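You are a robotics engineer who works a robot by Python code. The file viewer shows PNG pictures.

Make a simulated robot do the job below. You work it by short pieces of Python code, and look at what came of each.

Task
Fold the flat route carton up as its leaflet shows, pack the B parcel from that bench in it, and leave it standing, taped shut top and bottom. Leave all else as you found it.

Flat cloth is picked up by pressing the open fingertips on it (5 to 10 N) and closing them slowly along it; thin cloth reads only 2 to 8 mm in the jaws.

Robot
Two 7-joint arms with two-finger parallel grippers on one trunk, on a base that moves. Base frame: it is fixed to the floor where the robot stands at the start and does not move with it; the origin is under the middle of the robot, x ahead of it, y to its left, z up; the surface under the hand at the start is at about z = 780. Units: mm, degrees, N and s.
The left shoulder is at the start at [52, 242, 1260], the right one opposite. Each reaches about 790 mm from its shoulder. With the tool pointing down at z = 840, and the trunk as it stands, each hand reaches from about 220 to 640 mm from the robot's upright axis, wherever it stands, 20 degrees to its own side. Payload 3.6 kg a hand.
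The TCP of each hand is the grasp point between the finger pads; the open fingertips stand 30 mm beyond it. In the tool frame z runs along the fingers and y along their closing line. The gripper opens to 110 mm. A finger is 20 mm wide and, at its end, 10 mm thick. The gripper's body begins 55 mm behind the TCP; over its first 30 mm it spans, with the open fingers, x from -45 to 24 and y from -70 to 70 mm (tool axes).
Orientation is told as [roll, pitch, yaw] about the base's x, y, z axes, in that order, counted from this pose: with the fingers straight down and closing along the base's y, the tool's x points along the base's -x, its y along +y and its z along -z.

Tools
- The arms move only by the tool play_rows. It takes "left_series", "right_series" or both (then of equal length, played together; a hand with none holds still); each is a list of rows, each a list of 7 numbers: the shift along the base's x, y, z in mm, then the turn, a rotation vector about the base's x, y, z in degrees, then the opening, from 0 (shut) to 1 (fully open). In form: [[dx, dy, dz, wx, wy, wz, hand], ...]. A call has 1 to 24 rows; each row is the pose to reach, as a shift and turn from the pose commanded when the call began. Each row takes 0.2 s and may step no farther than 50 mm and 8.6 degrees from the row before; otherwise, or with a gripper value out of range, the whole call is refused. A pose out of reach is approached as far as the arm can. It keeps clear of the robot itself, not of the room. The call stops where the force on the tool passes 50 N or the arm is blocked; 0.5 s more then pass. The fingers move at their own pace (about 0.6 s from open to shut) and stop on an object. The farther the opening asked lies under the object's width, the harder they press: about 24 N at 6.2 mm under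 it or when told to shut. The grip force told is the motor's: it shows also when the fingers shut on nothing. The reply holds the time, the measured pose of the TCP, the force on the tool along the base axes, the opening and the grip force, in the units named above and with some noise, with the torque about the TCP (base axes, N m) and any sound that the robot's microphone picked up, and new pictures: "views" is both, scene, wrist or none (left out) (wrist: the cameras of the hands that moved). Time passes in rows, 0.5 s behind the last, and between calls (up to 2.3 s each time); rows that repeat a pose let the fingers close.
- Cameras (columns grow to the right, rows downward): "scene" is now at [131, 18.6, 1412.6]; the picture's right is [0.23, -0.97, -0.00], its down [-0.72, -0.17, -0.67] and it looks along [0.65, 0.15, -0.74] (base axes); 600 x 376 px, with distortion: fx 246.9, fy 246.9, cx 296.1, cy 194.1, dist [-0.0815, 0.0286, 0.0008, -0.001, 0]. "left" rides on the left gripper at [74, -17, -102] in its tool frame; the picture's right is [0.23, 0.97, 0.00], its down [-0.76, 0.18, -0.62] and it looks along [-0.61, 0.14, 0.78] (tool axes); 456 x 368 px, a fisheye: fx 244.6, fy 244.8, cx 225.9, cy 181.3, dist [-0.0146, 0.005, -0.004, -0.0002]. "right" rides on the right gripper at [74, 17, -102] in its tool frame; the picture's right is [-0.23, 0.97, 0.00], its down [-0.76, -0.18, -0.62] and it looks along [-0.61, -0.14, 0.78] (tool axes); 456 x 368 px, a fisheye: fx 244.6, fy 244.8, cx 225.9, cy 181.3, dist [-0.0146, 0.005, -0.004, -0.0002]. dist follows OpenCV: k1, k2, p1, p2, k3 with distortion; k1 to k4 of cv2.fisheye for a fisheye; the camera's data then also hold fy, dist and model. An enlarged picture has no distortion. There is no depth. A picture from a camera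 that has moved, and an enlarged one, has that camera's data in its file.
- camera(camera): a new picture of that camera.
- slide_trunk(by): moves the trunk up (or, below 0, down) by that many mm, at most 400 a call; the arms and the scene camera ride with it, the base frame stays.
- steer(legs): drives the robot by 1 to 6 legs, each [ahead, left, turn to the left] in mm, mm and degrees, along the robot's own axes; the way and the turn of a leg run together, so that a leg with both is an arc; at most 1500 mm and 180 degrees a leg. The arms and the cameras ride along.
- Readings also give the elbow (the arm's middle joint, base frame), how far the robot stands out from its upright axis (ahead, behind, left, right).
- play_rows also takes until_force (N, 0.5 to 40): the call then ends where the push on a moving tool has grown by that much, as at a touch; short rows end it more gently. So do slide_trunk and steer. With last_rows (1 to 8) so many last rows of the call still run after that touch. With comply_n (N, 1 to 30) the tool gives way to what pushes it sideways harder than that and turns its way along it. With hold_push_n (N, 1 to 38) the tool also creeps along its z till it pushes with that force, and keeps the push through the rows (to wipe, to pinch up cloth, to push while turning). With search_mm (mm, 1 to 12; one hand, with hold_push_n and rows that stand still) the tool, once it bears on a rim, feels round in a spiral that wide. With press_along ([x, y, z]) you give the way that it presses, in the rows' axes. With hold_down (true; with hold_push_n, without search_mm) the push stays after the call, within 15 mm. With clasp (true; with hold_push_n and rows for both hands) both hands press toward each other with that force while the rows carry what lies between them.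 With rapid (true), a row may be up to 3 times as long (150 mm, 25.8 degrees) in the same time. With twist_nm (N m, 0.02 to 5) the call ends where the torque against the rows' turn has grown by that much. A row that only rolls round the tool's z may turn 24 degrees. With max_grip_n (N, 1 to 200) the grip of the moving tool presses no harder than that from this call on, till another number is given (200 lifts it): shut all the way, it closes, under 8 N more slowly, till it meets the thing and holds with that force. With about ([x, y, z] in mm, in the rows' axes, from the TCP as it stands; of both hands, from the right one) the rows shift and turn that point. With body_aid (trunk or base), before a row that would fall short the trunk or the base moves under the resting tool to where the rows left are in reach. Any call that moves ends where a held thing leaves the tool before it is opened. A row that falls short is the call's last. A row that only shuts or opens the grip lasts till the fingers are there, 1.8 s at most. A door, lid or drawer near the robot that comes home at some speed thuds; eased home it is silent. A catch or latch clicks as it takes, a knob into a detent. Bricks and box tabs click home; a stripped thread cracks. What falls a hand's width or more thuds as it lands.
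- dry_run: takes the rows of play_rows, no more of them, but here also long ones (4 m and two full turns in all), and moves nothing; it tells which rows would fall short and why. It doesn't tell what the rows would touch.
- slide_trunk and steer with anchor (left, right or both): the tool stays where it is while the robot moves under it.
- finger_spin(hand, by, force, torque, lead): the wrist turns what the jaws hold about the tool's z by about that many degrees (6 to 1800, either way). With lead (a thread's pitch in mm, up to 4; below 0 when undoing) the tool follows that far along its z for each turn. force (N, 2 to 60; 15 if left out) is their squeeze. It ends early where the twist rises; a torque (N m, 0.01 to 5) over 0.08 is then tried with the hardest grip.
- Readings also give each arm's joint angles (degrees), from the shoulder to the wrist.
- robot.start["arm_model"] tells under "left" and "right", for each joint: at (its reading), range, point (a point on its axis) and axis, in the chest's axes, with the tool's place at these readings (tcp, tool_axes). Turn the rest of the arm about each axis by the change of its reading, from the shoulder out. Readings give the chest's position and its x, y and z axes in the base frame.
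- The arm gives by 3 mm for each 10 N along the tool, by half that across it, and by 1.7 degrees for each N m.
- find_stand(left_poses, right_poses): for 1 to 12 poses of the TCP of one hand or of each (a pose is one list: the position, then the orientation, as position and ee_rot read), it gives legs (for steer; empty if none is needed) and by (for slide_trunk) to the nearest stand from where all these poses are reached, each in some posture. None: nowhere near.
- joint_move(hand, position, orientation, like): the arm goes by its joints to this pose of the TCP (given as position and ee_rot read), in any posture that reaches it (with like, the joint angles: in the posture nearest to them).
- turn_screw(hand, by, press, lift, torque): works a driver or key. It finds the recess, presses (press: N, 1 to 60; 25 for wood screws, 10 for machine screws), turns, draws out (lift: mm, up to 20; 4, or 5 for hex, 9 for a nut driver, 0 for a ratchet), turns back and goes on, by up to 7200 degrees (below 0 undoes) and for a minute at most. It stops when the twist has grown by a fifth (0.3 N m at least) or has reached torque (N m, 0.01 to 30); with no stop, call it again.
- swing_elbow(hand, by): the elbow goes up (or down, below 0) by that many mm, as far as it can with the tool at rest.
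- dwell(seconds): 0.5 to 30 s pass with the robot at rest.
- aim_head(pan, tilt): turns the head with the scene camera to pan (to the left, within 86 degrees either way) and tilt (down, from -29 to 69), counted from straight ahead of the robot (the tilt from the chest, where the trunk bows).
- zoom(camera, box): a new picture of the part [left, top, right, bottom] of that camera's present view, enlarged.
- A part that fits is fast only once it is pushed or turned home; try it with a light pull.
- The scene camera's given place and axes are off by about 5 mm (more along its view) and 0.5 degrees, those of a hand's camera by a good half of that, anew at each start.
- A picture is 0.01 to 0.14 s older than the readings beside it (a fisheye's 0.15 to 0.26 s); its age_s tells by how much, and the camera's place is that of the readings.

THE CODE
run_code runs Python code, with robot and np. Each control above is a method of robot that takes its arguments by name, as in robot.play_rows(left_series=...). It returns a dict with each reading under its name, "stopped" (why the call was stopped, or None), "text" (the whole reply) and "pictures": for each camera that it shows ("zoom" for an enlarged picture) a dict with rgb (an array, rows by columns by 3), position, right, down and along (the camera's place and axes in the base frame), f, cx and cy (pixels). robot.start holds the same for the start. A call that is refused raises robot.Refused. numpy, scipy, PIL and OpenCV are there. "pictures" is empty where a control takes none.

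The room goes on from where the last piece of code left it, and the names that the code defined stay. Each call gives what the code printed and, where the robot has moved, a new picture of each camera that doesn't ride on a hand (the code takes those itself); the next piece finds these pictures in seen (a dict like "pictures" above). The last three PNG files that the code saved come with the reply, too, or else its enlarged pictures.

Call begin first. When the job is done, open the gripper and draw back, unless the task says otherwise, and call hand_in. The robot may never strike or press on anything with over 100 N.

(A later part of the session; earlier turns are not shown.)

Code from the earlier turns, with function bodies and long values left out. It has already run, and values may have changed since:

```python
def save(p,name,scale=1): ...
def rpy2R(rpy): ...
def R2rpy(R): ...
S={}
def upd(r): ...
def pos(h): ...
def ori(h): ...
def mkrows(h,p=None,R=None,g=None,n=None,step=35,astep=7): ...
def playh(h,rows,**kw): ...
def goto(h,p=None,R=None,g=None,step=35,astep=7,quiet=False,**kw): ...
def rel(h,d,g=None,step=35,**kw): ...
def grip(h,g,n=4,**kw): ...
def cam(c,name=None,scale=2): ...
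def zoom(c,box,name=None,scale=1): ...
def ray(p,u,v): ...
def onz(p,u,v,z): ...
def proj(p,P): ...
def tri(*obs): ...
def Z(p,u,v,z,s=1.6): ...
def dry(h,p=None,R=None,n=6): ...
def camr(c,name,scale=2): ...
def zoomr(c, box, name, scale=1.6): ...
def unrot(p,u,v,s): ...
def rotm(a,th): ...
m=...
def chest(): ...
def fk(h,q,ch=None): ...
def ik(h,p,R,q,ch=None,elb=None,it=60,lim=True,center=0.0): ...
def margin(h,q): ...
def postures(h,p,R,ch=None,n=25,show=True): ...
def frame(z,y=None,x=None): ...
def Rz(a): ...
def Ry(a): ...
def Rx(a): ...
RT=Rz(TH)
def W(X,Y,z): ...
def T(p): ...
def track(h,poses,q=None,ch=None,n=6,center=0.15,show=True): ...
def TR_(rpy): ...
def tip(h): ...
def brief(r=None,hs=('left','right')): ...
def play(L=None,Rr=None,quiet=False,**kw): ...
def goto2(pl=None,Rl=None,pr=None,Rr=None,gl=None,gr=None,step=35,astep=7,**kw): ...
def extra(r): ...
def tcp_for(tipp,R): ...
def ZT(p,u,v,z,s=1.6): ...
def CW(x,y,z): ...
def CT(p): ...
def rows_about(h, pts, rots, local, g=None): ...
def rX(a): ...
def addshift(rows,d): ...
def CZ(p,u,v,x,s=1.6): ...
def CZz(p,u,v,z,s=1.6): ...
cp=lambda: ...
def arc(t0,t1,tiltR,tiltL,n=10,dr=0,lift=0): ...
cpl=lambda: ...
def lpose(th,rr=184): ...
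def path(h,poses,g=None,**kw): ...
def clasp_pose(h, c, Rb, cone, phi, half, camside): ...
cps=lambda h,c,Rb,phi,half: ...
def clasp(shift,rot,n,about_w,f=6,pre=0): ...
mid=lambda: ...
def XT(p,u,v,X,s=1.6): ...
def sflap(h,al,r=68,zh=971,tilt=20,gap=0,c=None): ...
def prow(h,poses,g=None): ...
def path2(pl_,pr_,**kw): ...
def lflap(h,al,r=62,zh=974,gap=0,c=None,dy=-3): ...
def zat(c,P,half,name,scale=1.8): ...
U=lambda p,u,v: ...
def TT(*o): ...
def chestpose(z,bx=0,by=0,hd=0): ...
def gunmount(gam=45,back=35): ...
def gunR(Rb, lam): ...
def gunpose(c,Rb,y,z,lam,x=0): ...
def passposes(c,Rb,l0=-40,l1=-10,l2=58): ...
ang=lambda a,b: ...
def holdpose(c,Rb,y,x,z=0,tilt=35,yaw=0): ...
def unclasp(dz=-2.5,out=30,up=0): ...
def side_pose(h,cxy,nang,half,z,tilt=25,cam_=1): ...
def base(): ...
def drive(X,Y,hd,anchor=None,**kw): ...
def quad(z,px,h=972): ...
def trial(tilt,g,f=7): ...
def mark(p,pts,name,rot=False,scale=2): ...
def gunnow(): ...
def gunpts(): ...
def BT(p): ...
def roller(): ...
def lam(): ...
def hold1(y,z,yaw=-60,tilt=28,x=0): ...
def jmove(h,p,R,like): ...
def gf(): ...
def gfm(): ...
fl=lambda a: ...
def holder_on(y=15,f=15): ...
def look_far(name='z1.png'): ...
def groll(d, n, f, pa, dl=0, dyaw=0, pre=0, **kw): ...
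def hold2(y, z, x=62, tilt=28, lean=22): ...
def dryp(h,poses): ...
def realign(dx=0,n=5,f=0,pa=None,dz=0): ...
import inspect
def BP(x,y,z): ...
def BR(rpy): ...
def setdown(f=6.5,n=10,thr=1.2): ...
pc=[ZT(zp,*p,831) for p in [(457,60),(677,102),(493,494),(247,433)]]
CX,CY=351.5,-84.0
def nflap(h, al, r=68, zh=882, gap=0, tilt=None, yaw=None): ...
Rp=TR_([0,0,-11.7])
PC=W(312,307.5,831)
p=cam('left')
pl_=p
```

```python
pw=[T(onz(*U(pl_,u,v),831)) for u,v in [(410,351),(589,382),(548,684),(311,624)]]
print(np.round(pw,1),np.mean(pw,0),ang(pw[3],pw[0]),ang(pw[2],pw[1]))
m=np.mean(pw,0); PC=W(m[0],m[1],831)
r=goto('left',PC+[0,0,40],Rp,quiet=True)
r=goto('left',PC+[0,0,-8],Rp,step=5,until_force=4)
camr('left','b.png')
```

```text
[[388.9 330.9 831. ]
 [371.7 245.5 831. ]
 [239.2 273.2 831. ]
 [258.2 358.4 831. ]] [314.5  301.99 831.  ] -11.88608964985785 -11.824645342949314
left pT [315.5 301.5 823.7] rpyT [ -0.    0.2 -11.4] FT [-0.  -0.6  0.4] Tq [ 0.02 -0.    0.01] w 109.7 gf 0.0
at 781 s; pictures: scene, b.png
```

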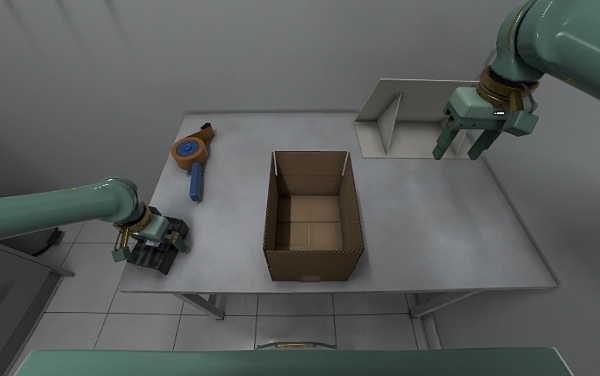

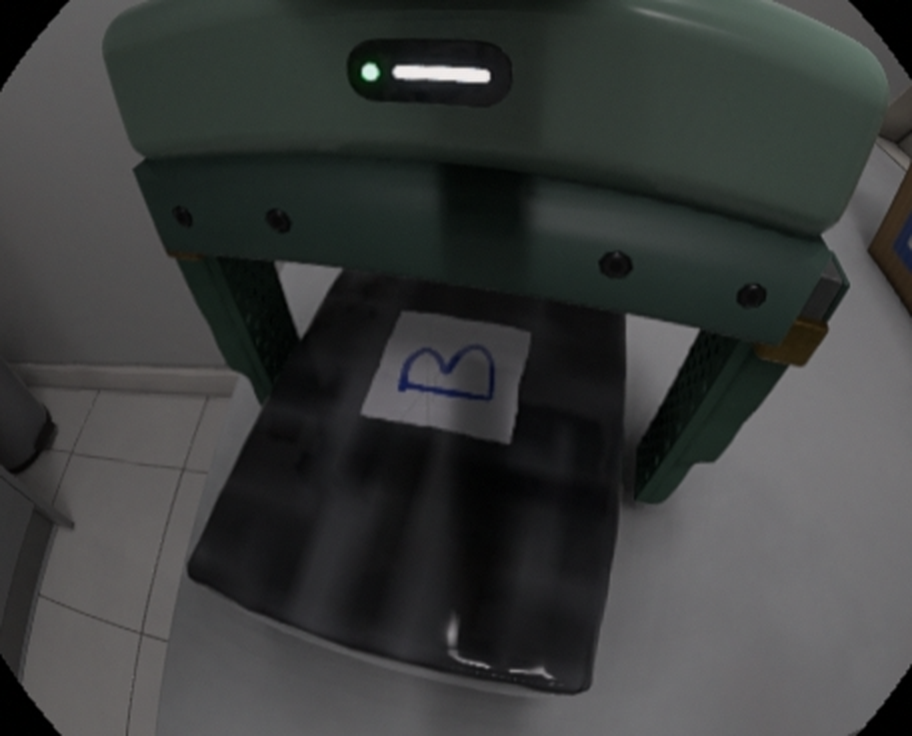

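```python
r=play(L=[[0,0,0,0,0,0,0]]*7,max_grip_n=14)
r=rel('left',[0,0,20],step=4)
r=upd(robot.dwell(seconds=1)); print(S['left_mean force'],S['left_ft_torque'],S['left_grip_width'])
camr('left','b.png')
```

```text
left pT [315.2 300.4 823.7] rpyT [  0.    0.  -11.5] FT [-0.   0.7  0.1] Tq [ 0.15 -0.1   0.02] w 91.9 gf 13.7
left pT [316.  301.3 843.8] rpyT [  0.    0.1 -11.5] FT [-0.3 -0.7 -3.2] Tq [-0.03 -0.01  0.03] w 91.8 gf 13.4
[-0.06, 0.02, -3.69] [-0.01, -0.01, -0.01] 91.8
at 786 s; pictures: scene, b.png
```

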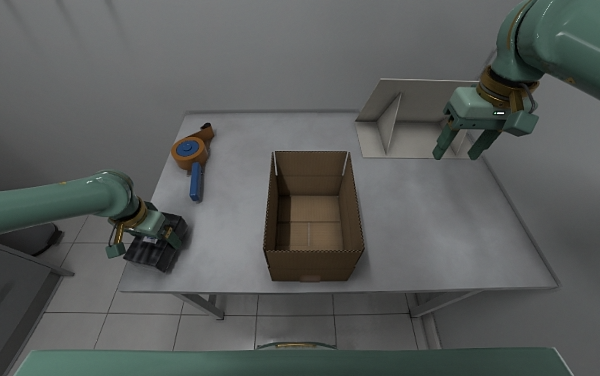

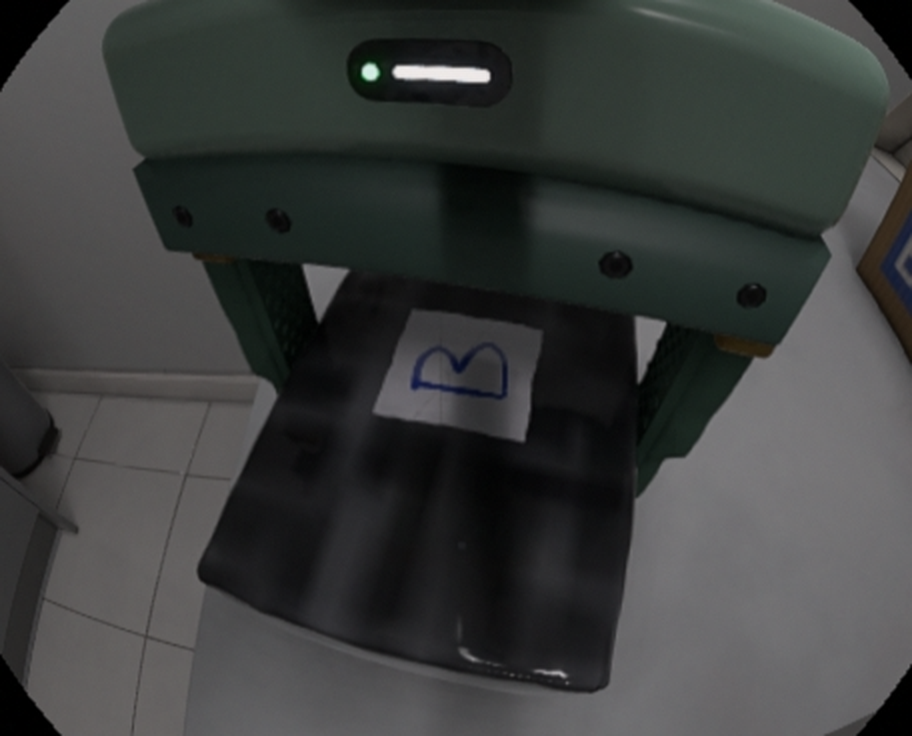

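```python
Ri=TR_([0,0,-0.5])
r=goto('left',W(340,290,1045),Rp,step=25,quiet=True)
r=goto('left',W(CX+2,CY,1045),Ri,step=25)
print(S['left_joint angles'])
p=camr('left','b.png'); pl_=p
z=zoom('scene',[235,135,395,300],'z1.png',1.6)
```

```text
left pT [ 355.5  -82.  1044.5] rpyT [-0.   0.1 -0.6] FT [ 0.   0.3 -3.2] Tq [-0.04  0.   -0.01] w 91.8 gf 13.4
[100.3, 6.4, -98.7, 91.0, 124.8, -98.3, 113.3]
at 792 s; pictures: scene, b.png, z1.png
```

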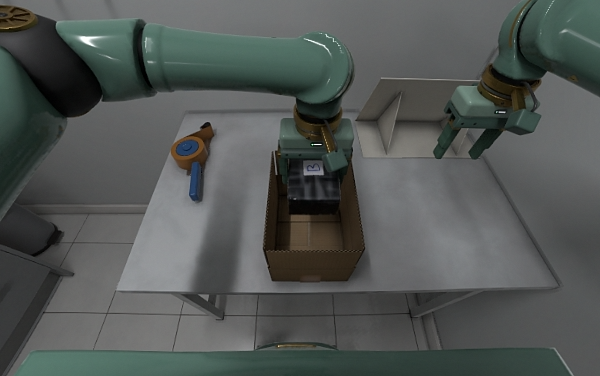

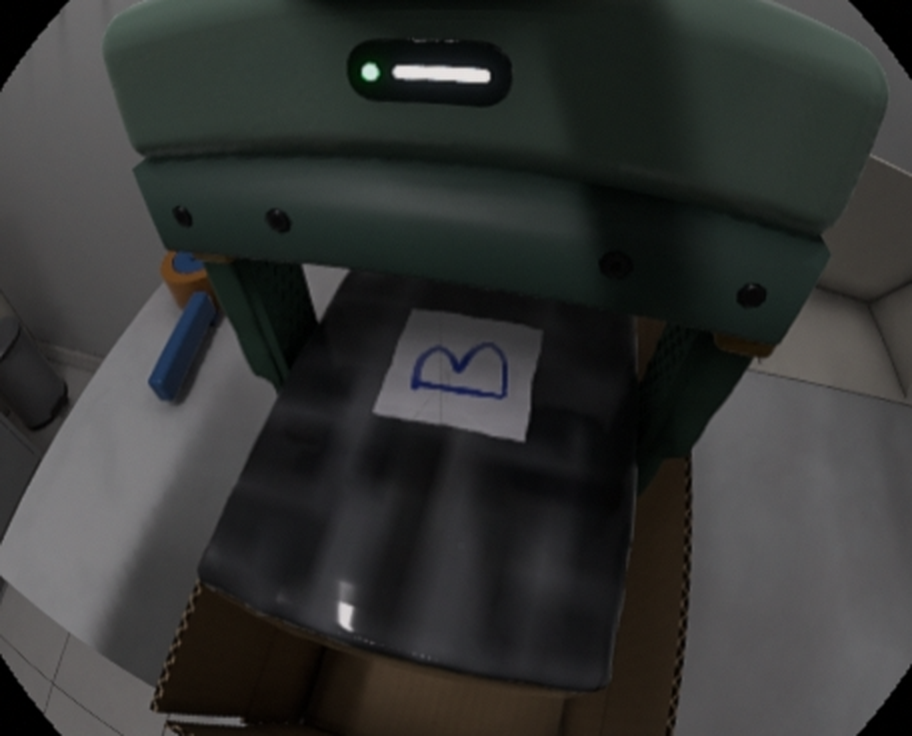

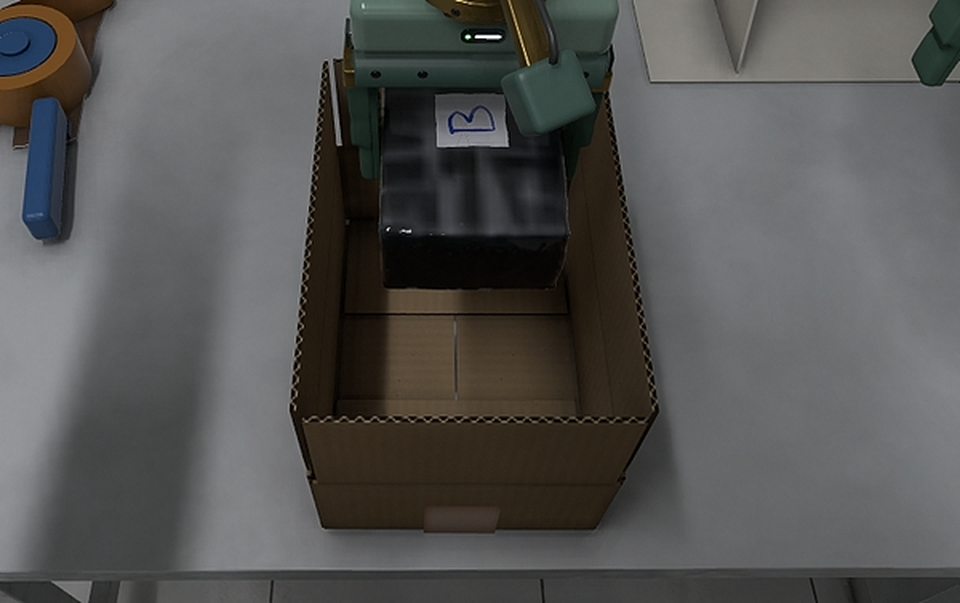

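```python
e=[T(onz(*U(pl_,u,v),974)) for u,v in [(155,708),(196,585),(672,730),(689,470),(200,724)]]; print(np.round(e,1))
ym=(e[0][1]+e[1][1]+e[2][1]+e[3][1])/4; print(ym)
r=goto('left',W(CX+3,(ym+CY)/2,1000),Ri,step=15,quiet=True)
r=goto('left',W(CX+3,(ym+CY)/2,845),Ri,step=8,until_force=3)
p=camr('left','b.png'); z=zoom('scene',[235,135,395,300],'z1.png',1.6)
```

```text
[[ 236.2    6.4  974. ]
 [ 290.5    7.5  974. ]
 [ 277.3 -173.6  974. ]
 [ 383.8 -174.7  974. ]
 [ 239.6  -13.6  974. ]]
-83.58307247988768
left pT [354.3 -85.8 845.3] rpyT [ 0.1 -0.2 -0.4] FT [ 0.3  0.2 -2.6] Tq [-0.01 -0.01  0.  ] w 91.8 gf 13.7
at 800 s; pictures: scene, b.png, z1.png
```

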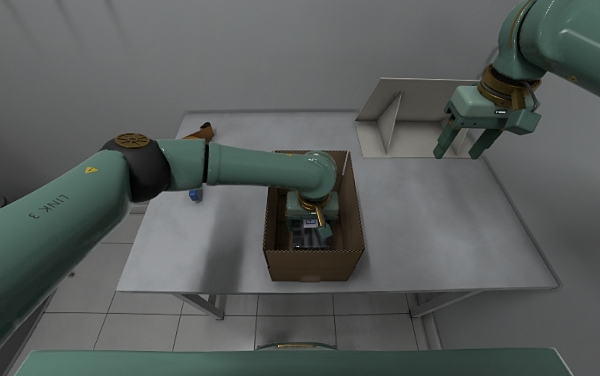

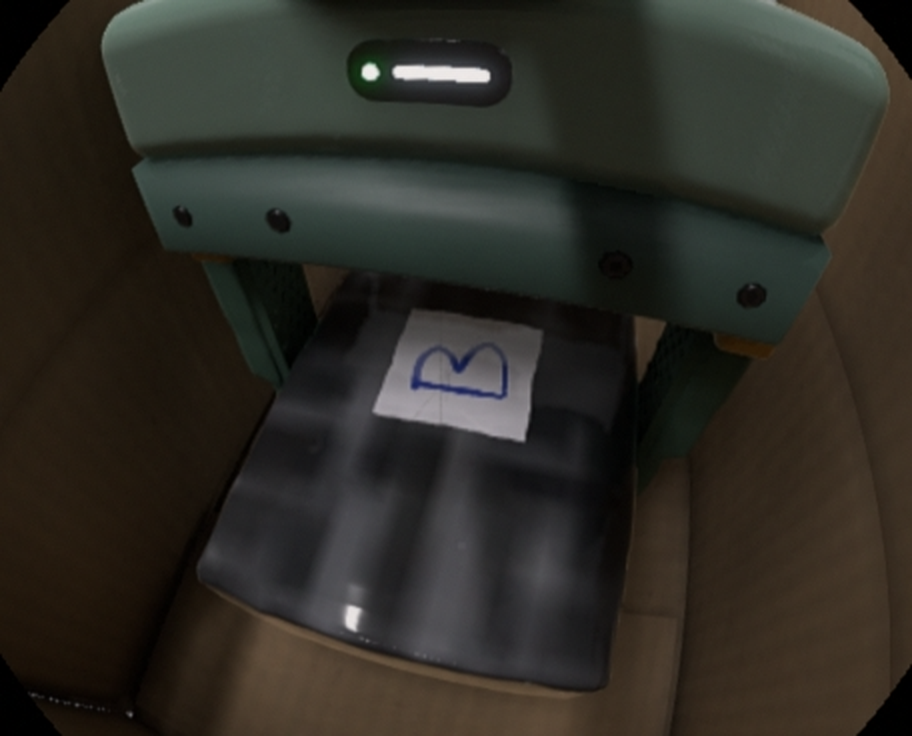

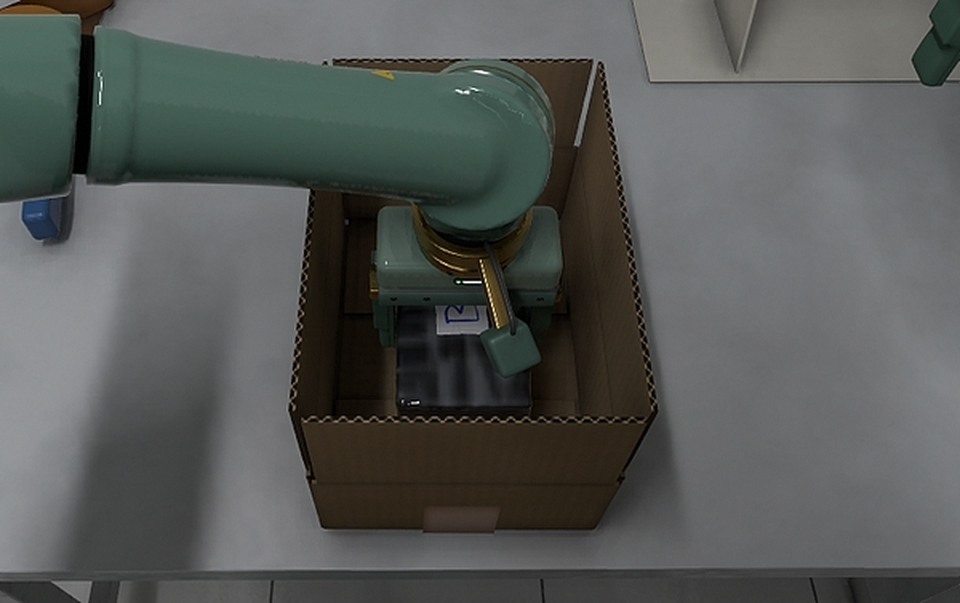

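```python
print(T(S['left_elbow']))
r=goto('left',W(CX+3,CY,826),Ri,step=1.5,until_force=4)
r=upd(robot.dwell(seconds=0.6)); print(S['left_mean force'])
if S['left_mean force'][2]<-1.5:
    r=play(L=[[0,0,-1,0,0,0,0]]*4); print(S['left_mean force'])
camr('left','b.png')
```

```text
[ 275.63  167.86 1143.7 ]
STOPPED: stopped in row 12 (left hand): the force on the tool changed by as much as was asked; the commanded pose now l
left pT [356.  -84.7 831.1] rpyT [ 0.1 -0.1 -0.4] FT [ 0.   0.4 -2.3] Tq [-0.06 -0.08 -0.01] w 91.8 gf 13.2
[-0.35, 0.31, -2.3]
left pT [356.1 -84.8 831.1] rpyT [-0.  -0.1 -0.4] FT [-1.5  0.3  0.8] Tq [-0.05  0.    0.  ] w 91.8 gf 13.6
[-0.01, 0.14, -1.41]
at 805 s; pictures: scene, b.png
```

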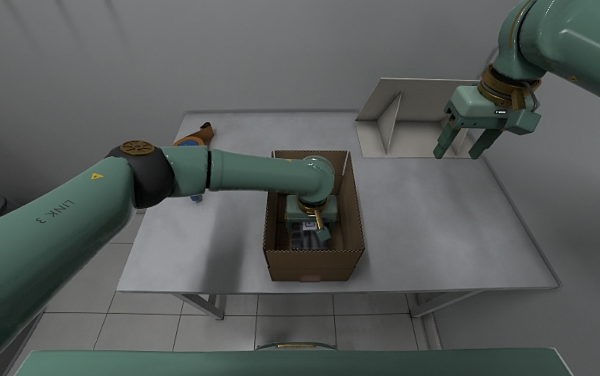

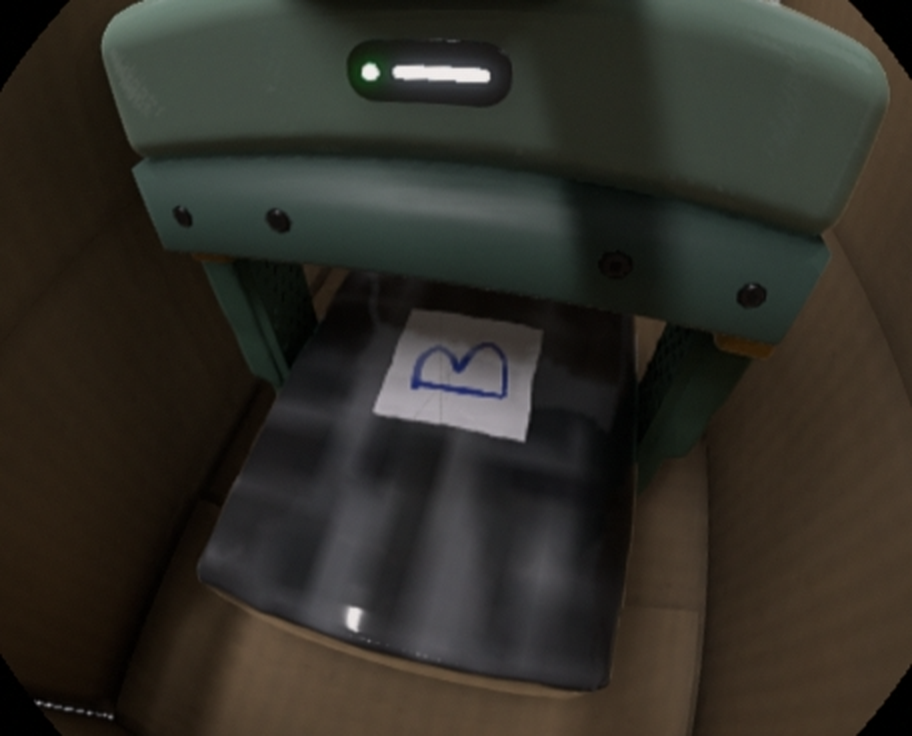

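```python
r=play(L=[[0,0,0,0,0,0,g] for g in (0.8,0.86,0.92,0.97,0.97,0.97)],max_grip_n=200)
r=rel('left',[0,0,60],step=8,until_force=4)
r=rel('left',[0,0,150],step=20)
p=camr('left','b.png')
r=goto('left',W(330,60,1060),Ri,g=0.0)
z=zoom('scene',[235,135,395,300],'z1.png',1.6)
```

```text
left pT [356.5 -84.4 830.6] rpyT [-0.  -0.1 -0.4] FT [ 0.3  0.3 -0.1] Tq [ 0.02 -0.03  0.01] w 106.8 gf 0.0
left pT [355.9 -83.8 889.2] rpyT [-0.  -0.1 -0.4] FT [-0.3  0.1 -0.5] Tq [ 0.03  0.01 -0.01] w 106.8 gf 0.0
left pT [ 355.5  -84.3 1039.7] rpyT [-0.  -0.1 -0.4] FT [-0.1  0.7 -0.2] Tq [ 0.05  0.01 -0.03] w 106.8 gf 0.1
left pT [ 329.    59.8 1060.3] rpyT [ 0.1  0.2 -0.5] FT [ 0.4 -0.5  1. ] Tq [-0.01  0.    0.03] w 0.1 gf 19.0
at 813 s; pictures: scene, b.png, z1.png
```

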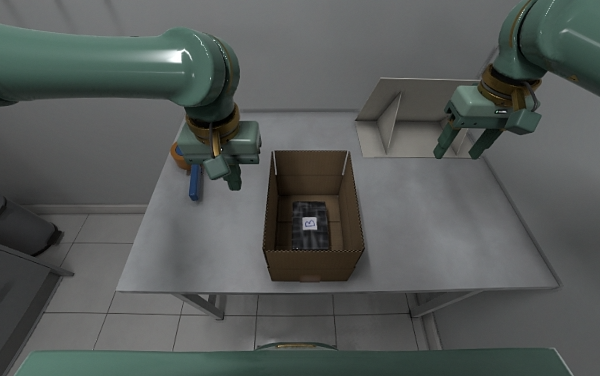

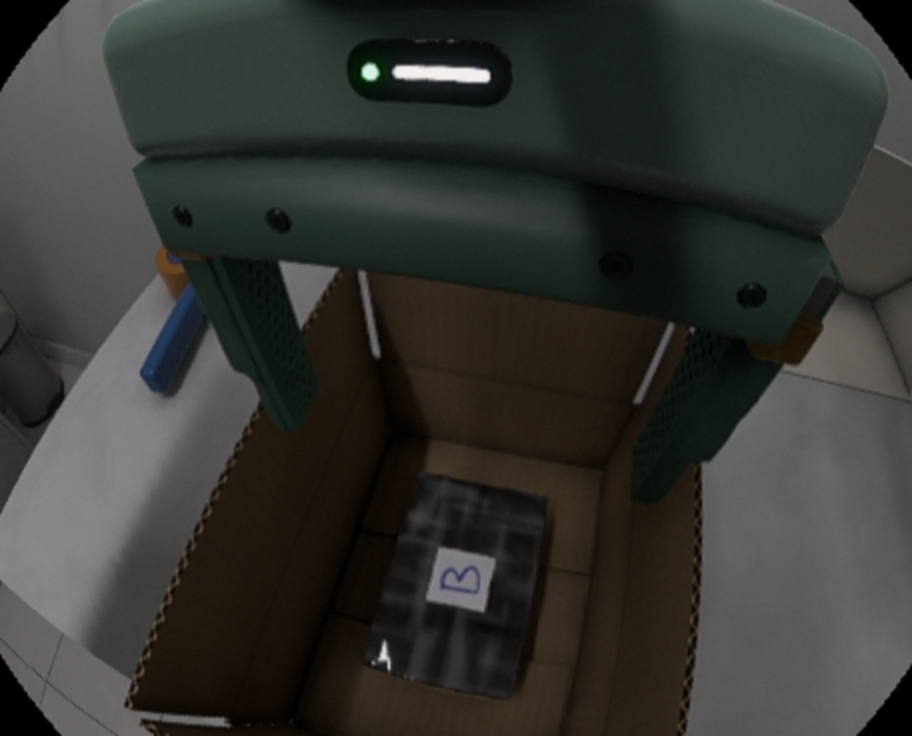

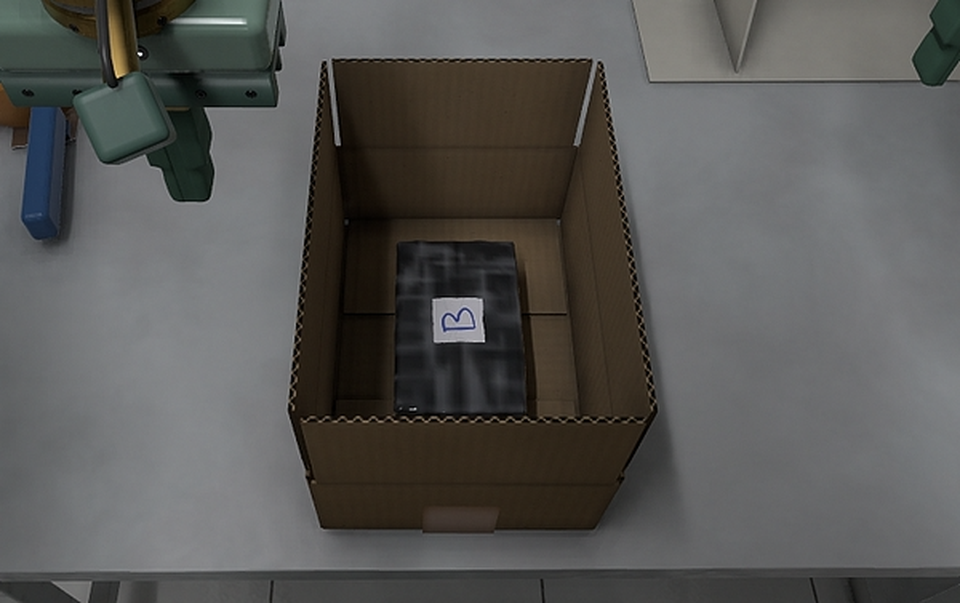

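```python
print([ZT(z,*p,974) for p in [(331,60),(593,60),(647,420),(302,420)]])
print('crease',XT(z,465,483,226),XT(z,460,148,475))
print([ZT(z,*p,781) for p in [(322,528),(597,528)]])
CX,CY=352.5,-84.0
for h in ('left','right'):
    p0,R0=nflap(h,0,gap=12,zh=883)
    dryp(h,[(p0+[0,0,60],R0),(p0,R0),nflap(h,30),nflap(h,60),nflap(h,90),nflap(h,115)])
    print(T(p0),T(nflap(h,115)[0]))
```

```text
[array([476. ,   2.5, 974. ]), array([ 475.8, -171.4,  974. ]), array([ 225.1, -168.3,  974. ]), array([225.3,   4.4, 974. ])]
crease [226.  -82.3 874. ] [475.  -87.3 883.2]
[array([225.6,  10.2, 781. ]), array([ 225.4, -176.9,  781. ])]
left hand would fall short: row 1, 2 (row 1: the arm would meet the robot's body; short by 23.0 mm and 0.0 degrees; another posture of the arm reaches the last pose; with body_aid the robot looks for a place from which the rows are in reach)
[203.4 -84.  981. ] [284.09 -84.   889.68]
every row is in reach
[501.6 -84.  981. ] [420.91 -84.   889.68]
at 813 s; pictures: scene
```

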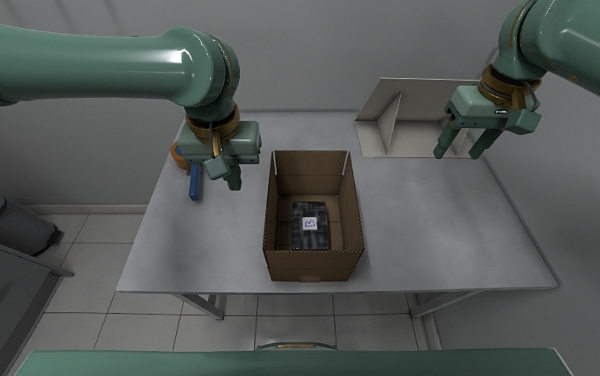

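```python
r=drive(-102,-48,0)
CX=352
for h in ('left','right'):
    p0,R0=nflap(h,0,gap=10,zh=883)
    dryp(h,[(p0+[0,0,50],R0),(p0,R0),nflap(h,30),nflap(h,60),nflap(h,90),nflap(h,115)])
```

```text
left pT [ 297.4   60.1 1059.9] rpyT [ 0.   0.1 -0.2] FT [ 0.2 -0.1 -0.2] Tq [-0.   -0.01 -0.04] w 0.1 gf 18.9
right pT [ 348.7 -352.4 1089.9] rpyT [-0.1  0.1  0.1] FT [-0.  -0.4 -0.7] Tq [ 0.01  0.01 -0.01] w 61.0 gf 0.1
base [-103.88  -51.83    0.2 ] [505.0, 328.0, 451.0, 566.0]
every row is in reach
every row is in reach
at 815 s; pictures: scene
```

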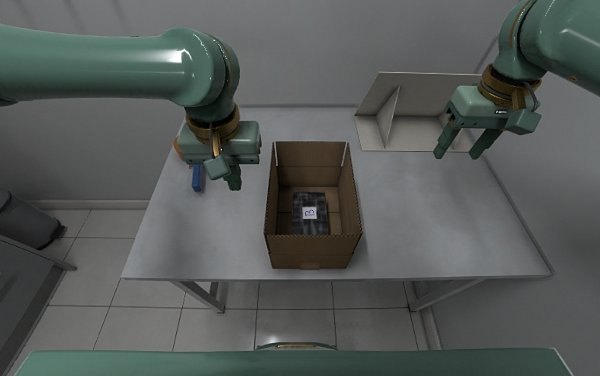

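```python
ZH=883
pl0,Rl0=nflap('left',0,gap=10,zh=ZH); pr0,Rr0=nflap('right',0,gap=10,zh=ZH)
r=goto2(pl0+[0,0,55],Rl0,pr0+[0,0,55],Rr0,gl=0.3,gr=0.3,step=25)
r=goto2(pl0,Rl0,pr0,Rr0,step=8,until_force=3)
cam('scene','a.png',2)
als=[0,4,8,12,16,20,25,30,35,40,45]
r=path2([nflap('left',a,zh=ZH) for a in als],[nflap('right',a,zh=ZH) for a in als])
z=zoom('scene',[235,120,395,290],'z1.png',1.6)
```

```text
left pT [ 205.3  -84.  1036.1] rpyT [ 0.1  0.1 -4.4] FT [ 0.5  1.1 -0.5] Tq [-0.01 -0.03  0.03] w 32.9 gf 0.0
right pT [ 499.4  -84.3 1037.9] rpyT [ 0.1  0.2 -3.9] FT [-0.5  0.6  0. ] Tq [-0.01 -0.03 -0.02] w 32.7 gf 0.0
left pT [205.  -83.8 980.7] rpyT [ 0.1  0.1 -4.4] FT [ 0.8 -0.1  0.4] Tq [-0.02  0.04 -0.02] w 32.9 gf 0.1
right pT [499.2 -85.3 978.4] rpyT [-0.2 -0.1 -4.3] FT [ 0.3 -0.1 -1.3] Tq [0.   0.   0.02] w 32.7 gf 0.1
left pT [264.  -85.  965.8] rpyT [ 0.3 -7.9 -3.8] FT [-4.6 -0.2 -0.3] Tq [0.01 0.11 0.06] w 33.1 gf 0.1
right pT [438.2 -83.6 967.1] rpyT [-0.7  7.7 -4.5] FT [3.9 0.1 1.3] Tq [ 0.03 -0.12  0.05] w 32.6 gf 0.0
at 823 s; pictures: scene, a.png, z1.png
```

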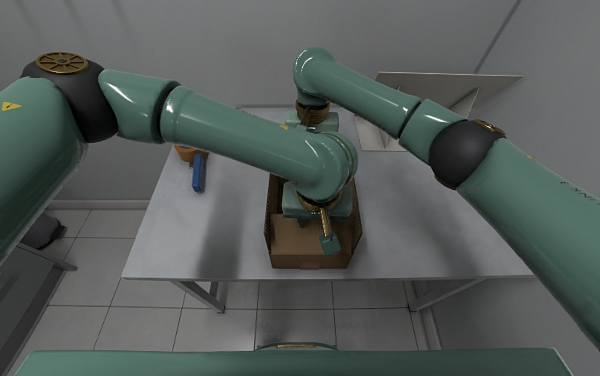

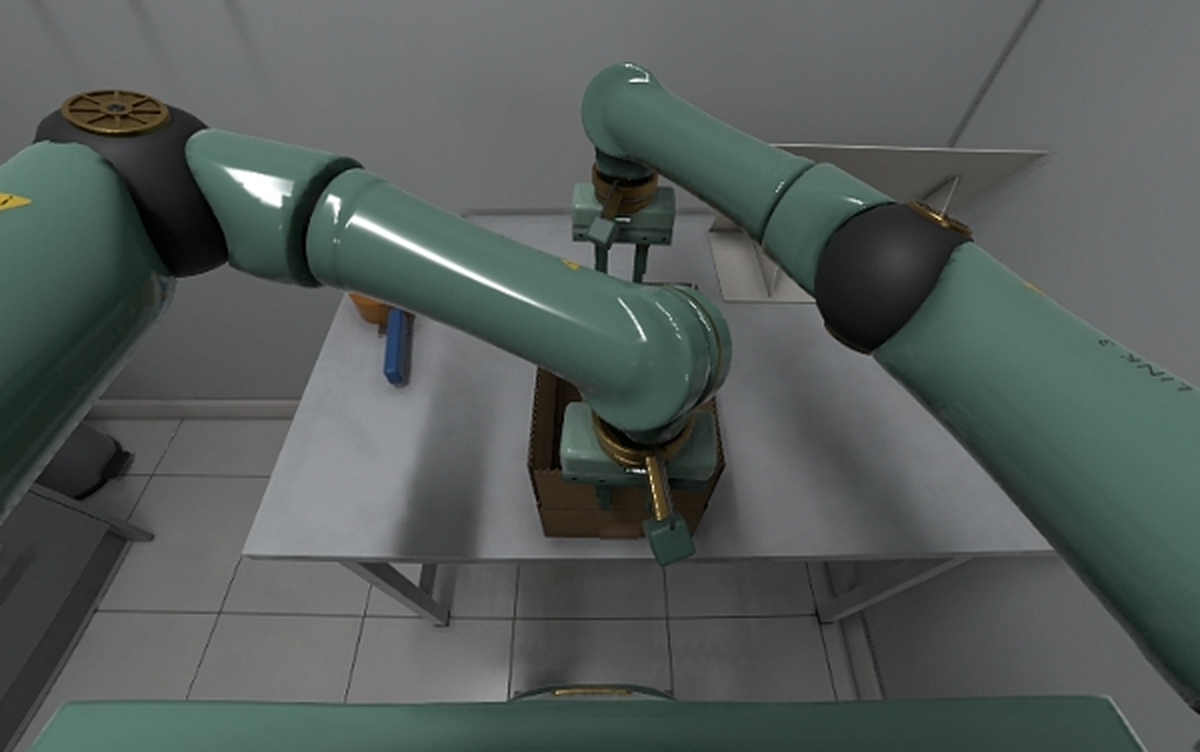

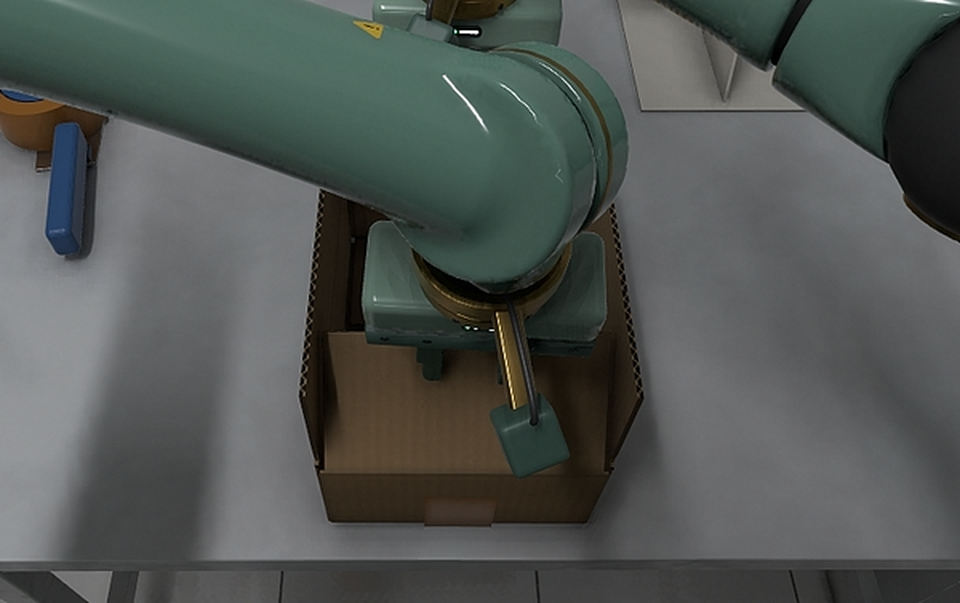

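```python
print(RT); print(nflap('left',0)[1]); print(TR_([0,0,0])); print(ori('left')); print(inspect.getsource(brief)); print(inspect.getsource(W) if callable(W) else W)
camr('right','b.png'); camr('left','c.png')
```

```text
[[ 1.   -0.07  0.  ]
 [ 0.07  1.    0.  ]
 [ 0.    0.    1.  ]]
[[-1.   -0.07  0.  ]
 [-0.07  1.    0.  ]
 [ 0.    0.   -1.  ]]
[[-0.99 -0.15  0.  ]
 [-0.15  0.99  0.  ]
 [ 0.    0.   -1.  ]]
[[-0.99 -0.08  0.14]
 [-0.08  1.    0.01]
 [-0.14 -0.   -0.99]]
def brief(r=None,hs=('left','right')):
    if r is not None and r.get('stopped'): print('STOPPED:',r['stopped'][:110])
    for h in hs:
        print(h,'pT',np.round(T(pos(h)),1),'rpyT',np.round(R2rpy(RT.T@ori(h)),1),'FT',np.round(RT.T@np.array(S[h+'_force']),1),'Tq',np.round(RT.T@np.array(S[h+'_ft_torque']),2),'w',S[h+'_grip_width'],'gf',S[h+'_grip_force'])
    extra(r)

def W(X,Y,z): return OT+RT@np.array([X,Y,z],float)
at 823 s; pictures: b.png, c.png
```

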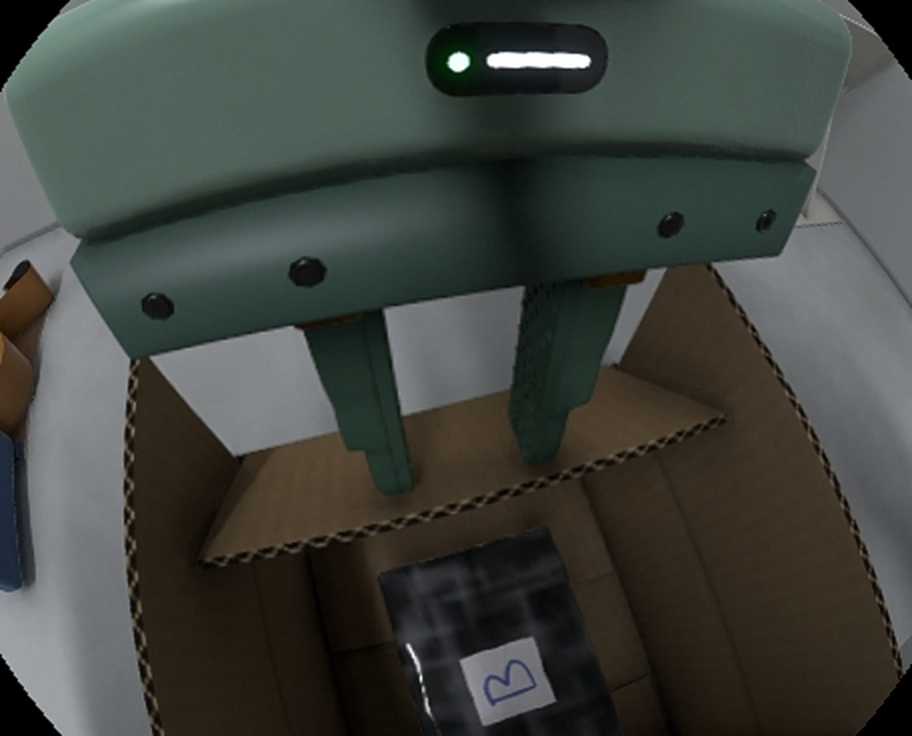

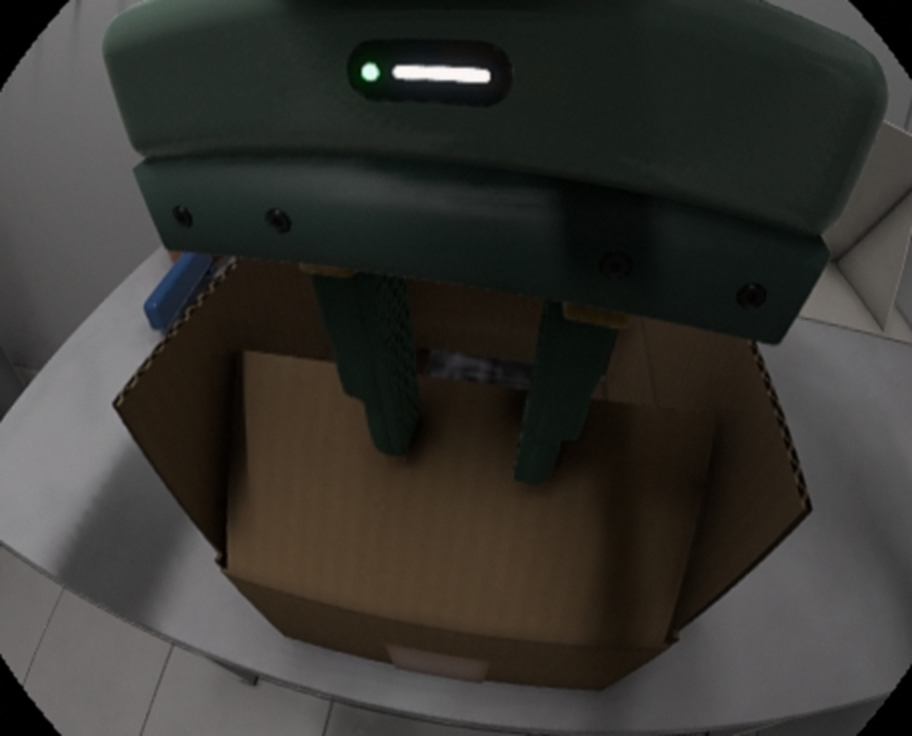

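```python
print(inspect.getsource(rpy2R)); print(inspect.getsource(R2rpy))
R0=np.diag([-1.,1,-1])
import types,dis
used=set()
def names(co):
    for i in dis.get_instructions(co):
        if i.opname=='LOAD_GLOBAL': used.add(i.argval)
    for k in co.co_consts:
        if isinstance(k,types.CodeType): names(k)
for k_,v_ in list(globals().items()):
    if isinstance(v_,types.FunctionType) and v_.__globals__ is globals(): names(v_.__code__)
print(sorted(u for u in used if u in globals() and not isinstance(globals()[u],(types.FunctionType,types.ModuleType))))
print(TR_([0,0,0])); brief()
```

```text
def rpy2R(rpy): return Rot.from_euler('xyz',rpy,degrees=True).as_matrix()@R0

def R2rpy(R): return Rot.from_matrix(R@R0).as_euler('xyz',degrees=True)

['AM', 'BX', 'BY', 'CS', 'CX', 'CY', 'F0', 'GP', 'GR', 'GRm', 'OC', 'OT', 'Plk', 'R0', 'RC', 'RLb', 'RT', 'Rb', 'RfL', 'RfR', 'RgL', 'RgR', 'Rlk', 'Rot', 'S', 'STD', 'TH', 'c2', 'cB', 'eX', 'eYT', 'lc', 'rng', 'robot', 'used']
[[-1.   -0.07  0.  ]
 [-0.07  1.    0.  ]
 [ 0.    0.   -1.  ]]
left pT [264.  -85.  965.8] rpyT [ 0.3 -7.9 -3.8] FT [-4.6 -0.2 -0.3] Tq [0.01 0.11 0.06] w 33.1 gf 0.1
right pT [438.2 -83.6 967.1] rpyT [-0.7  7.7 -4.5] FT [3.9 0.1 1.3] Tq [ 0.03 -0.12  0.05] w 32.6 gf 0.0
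at 823 s; pictures: none, as the robot has not moved
```

```python
als=list(range(49,101,4))
r=path2([nflap('left',a,zh=ZH) for a in als],[nflap('right',a,zh=ZH) for a in als])
als=list(range(99,119,2))
r=path2([nflap('left',a,zh=ZH) for a in als],[nflap('right',a,zh=ZH) for a in als],until_force=5)
camr('right','b.png'); camr('left','c.png')
```

```text
left pT [288.1 -83.2 911.9] rpyT [ -0.2 -16.4  -0.2] FT [ 2.7 -1.4  2.2] Tq [ 0.01 -0.11 -0.01] w 33.1 gf 0.0
right pT [416.3 -83.6 908.8] rpyT [ 0.1 16.2 -0. ] FT [-0.8 -0.5  3.2] Tq [-0.04  0.03  0.  ] w 33.2 gf 0.2
STOPPED: stopped in row 10 (left hand): the force on the tool changed by as much as was asked; the commanded pose now l
left pT [282.7 -82.8 889.4] rpyT [  0.4 -16.1   0.2] FT [ 0.2 -1.2  3. ] Tq [-0.03  0.04 -0.04] w 32.9 gf 0.1
right pT [420.3 -82.5 890. ] rpyT [ 0.  16.1 -0.1] FT [-0.4 -0.4  2.2] Tq [-0.1  -0.02 -0.01] w 33.2 gf 0.2
at 829 s; pictures: scene, b.png, c.png
```

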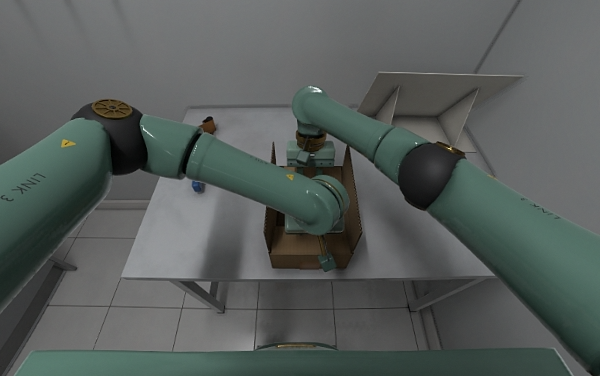

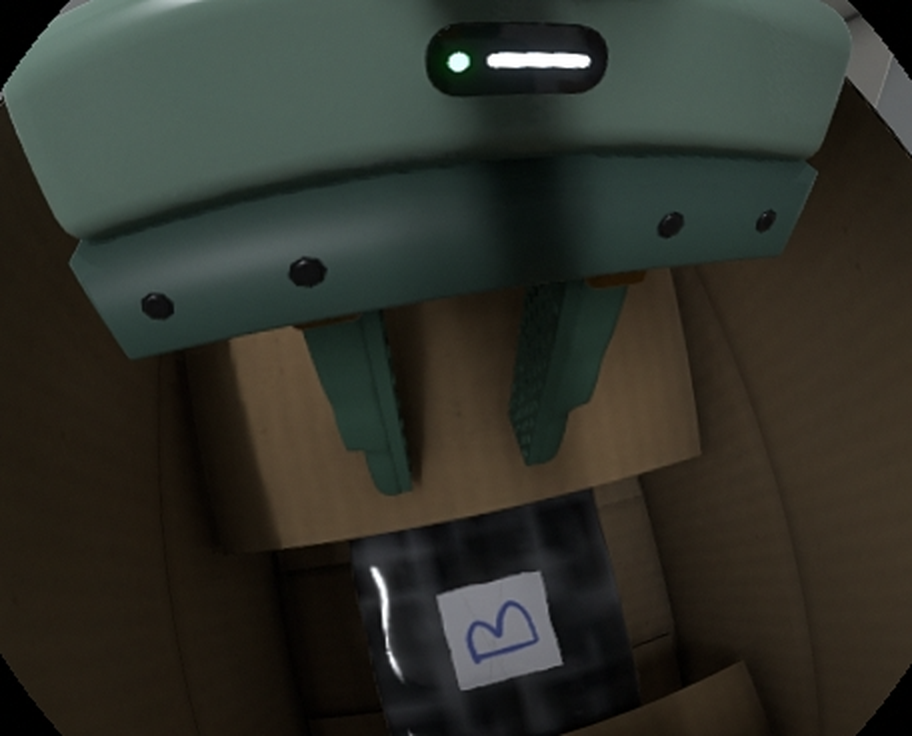

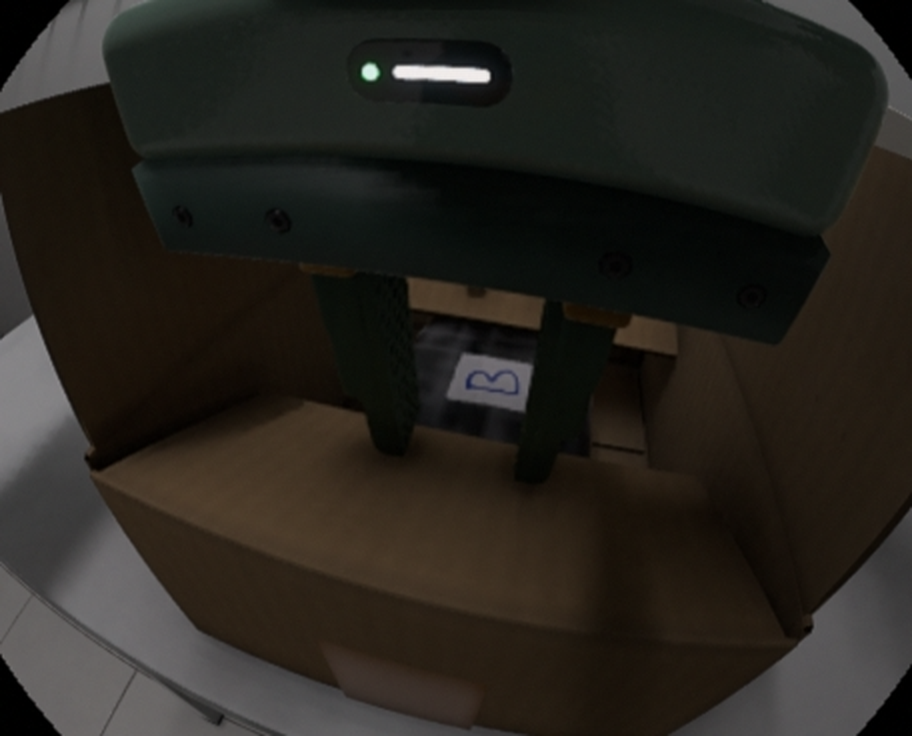

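```python
als=[116,117,118,119,120]
r=path2([nflap('left',a,zh=ZH) for a in als],[nflap('right',a,zh=ZH) for a in als],until_force=4)
r=upd(robot.dwell(seconds=2)); print(S['left_mean force'],S['right_mean force'])
als=list(range(114,60,-4))
r=path2([nflap('left',a,zh=ZH) for a in als],[nflap('right',a,zh=ZH) for a in als])
r=goto2(pos('left')+[0,0,85],None,pos('right')+[0,0,85],None,step=15)
pr_=camr('right','b.png')
r=goto2(W(300,90,1060),TR_([0,0,0]),W(400,-260,1060),TR_([0,0,0]),step=25)
z=zoom('scene',[235,120,395,290],'z1.png',1.6)
```

```text
STOPPED: stopped in row 4 (left hand): the force on the tool changed by as much as was asked; the commanded pose now li
left pT [282.6 -83.  889.1] rpyT [ -0.1 -15.8  -0.2] FT [0.4 0.9 3. ] Tq [-0.01  0.01 -0.04] w 32.9 gf 0.1
right pT [420.4 -84.2 891.1] rpyT [ 0.2 16.1 -0.1] FT [-2.   1.9  2. ] Tq [ 0.    0.03 -0.04] w 32.7 gf 0.0
[2.09, 1.56, 1.68] [-2.46, 1.43, 2.18]
left pT [277.1 -85.1 947.8] rpyT [ -0.3 -10.9   0.4] FT [-0.3  0.5  0. ] Tq [0.01 0.02 0.02] w 33.2 gf 0.1
right pT [427.  -84.6 946.4] rpyT [-0.2 10.7  0.4] FT [ 0.7  0.  -0.2] Tq [ 0.03 -0.02 -0.03] w 32.8 gf 0.0
left pT [ 278.5  -85.8 1031.5] rpyT [ -0.3 -10.8   0.4] FT [-0.1  0.3 -0.1] Tq [0.   0.05 0.  ] w 33.2 gf 0.0
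right pT [ 425.7  -85.7 1031. ] rpyT [-0.2 10.6  0.4] FT [ 0.3 -0.  -0.1] Tq [ 0.03 -0.02  0.  ] w 32.8 gf 0.1
left pT [ 298.5   91.  1060.9] rpyT [-0.  -0.2 -0.5] FT [ 0.2  0.1 -0.7] Tq [-0.05  0.03 -0.01] w 33.2 gf 0.0
right pT [ 402.8 -260.7 1060.5] rpyT [-0.1  0.1 -0.2] FT [-0.7 -0.3 -0.1] Tq [ 0.05 -0.   -0.01] w 32.8 gf 0.1
at 840 s; pictures: scene, b.png, z1.png
```

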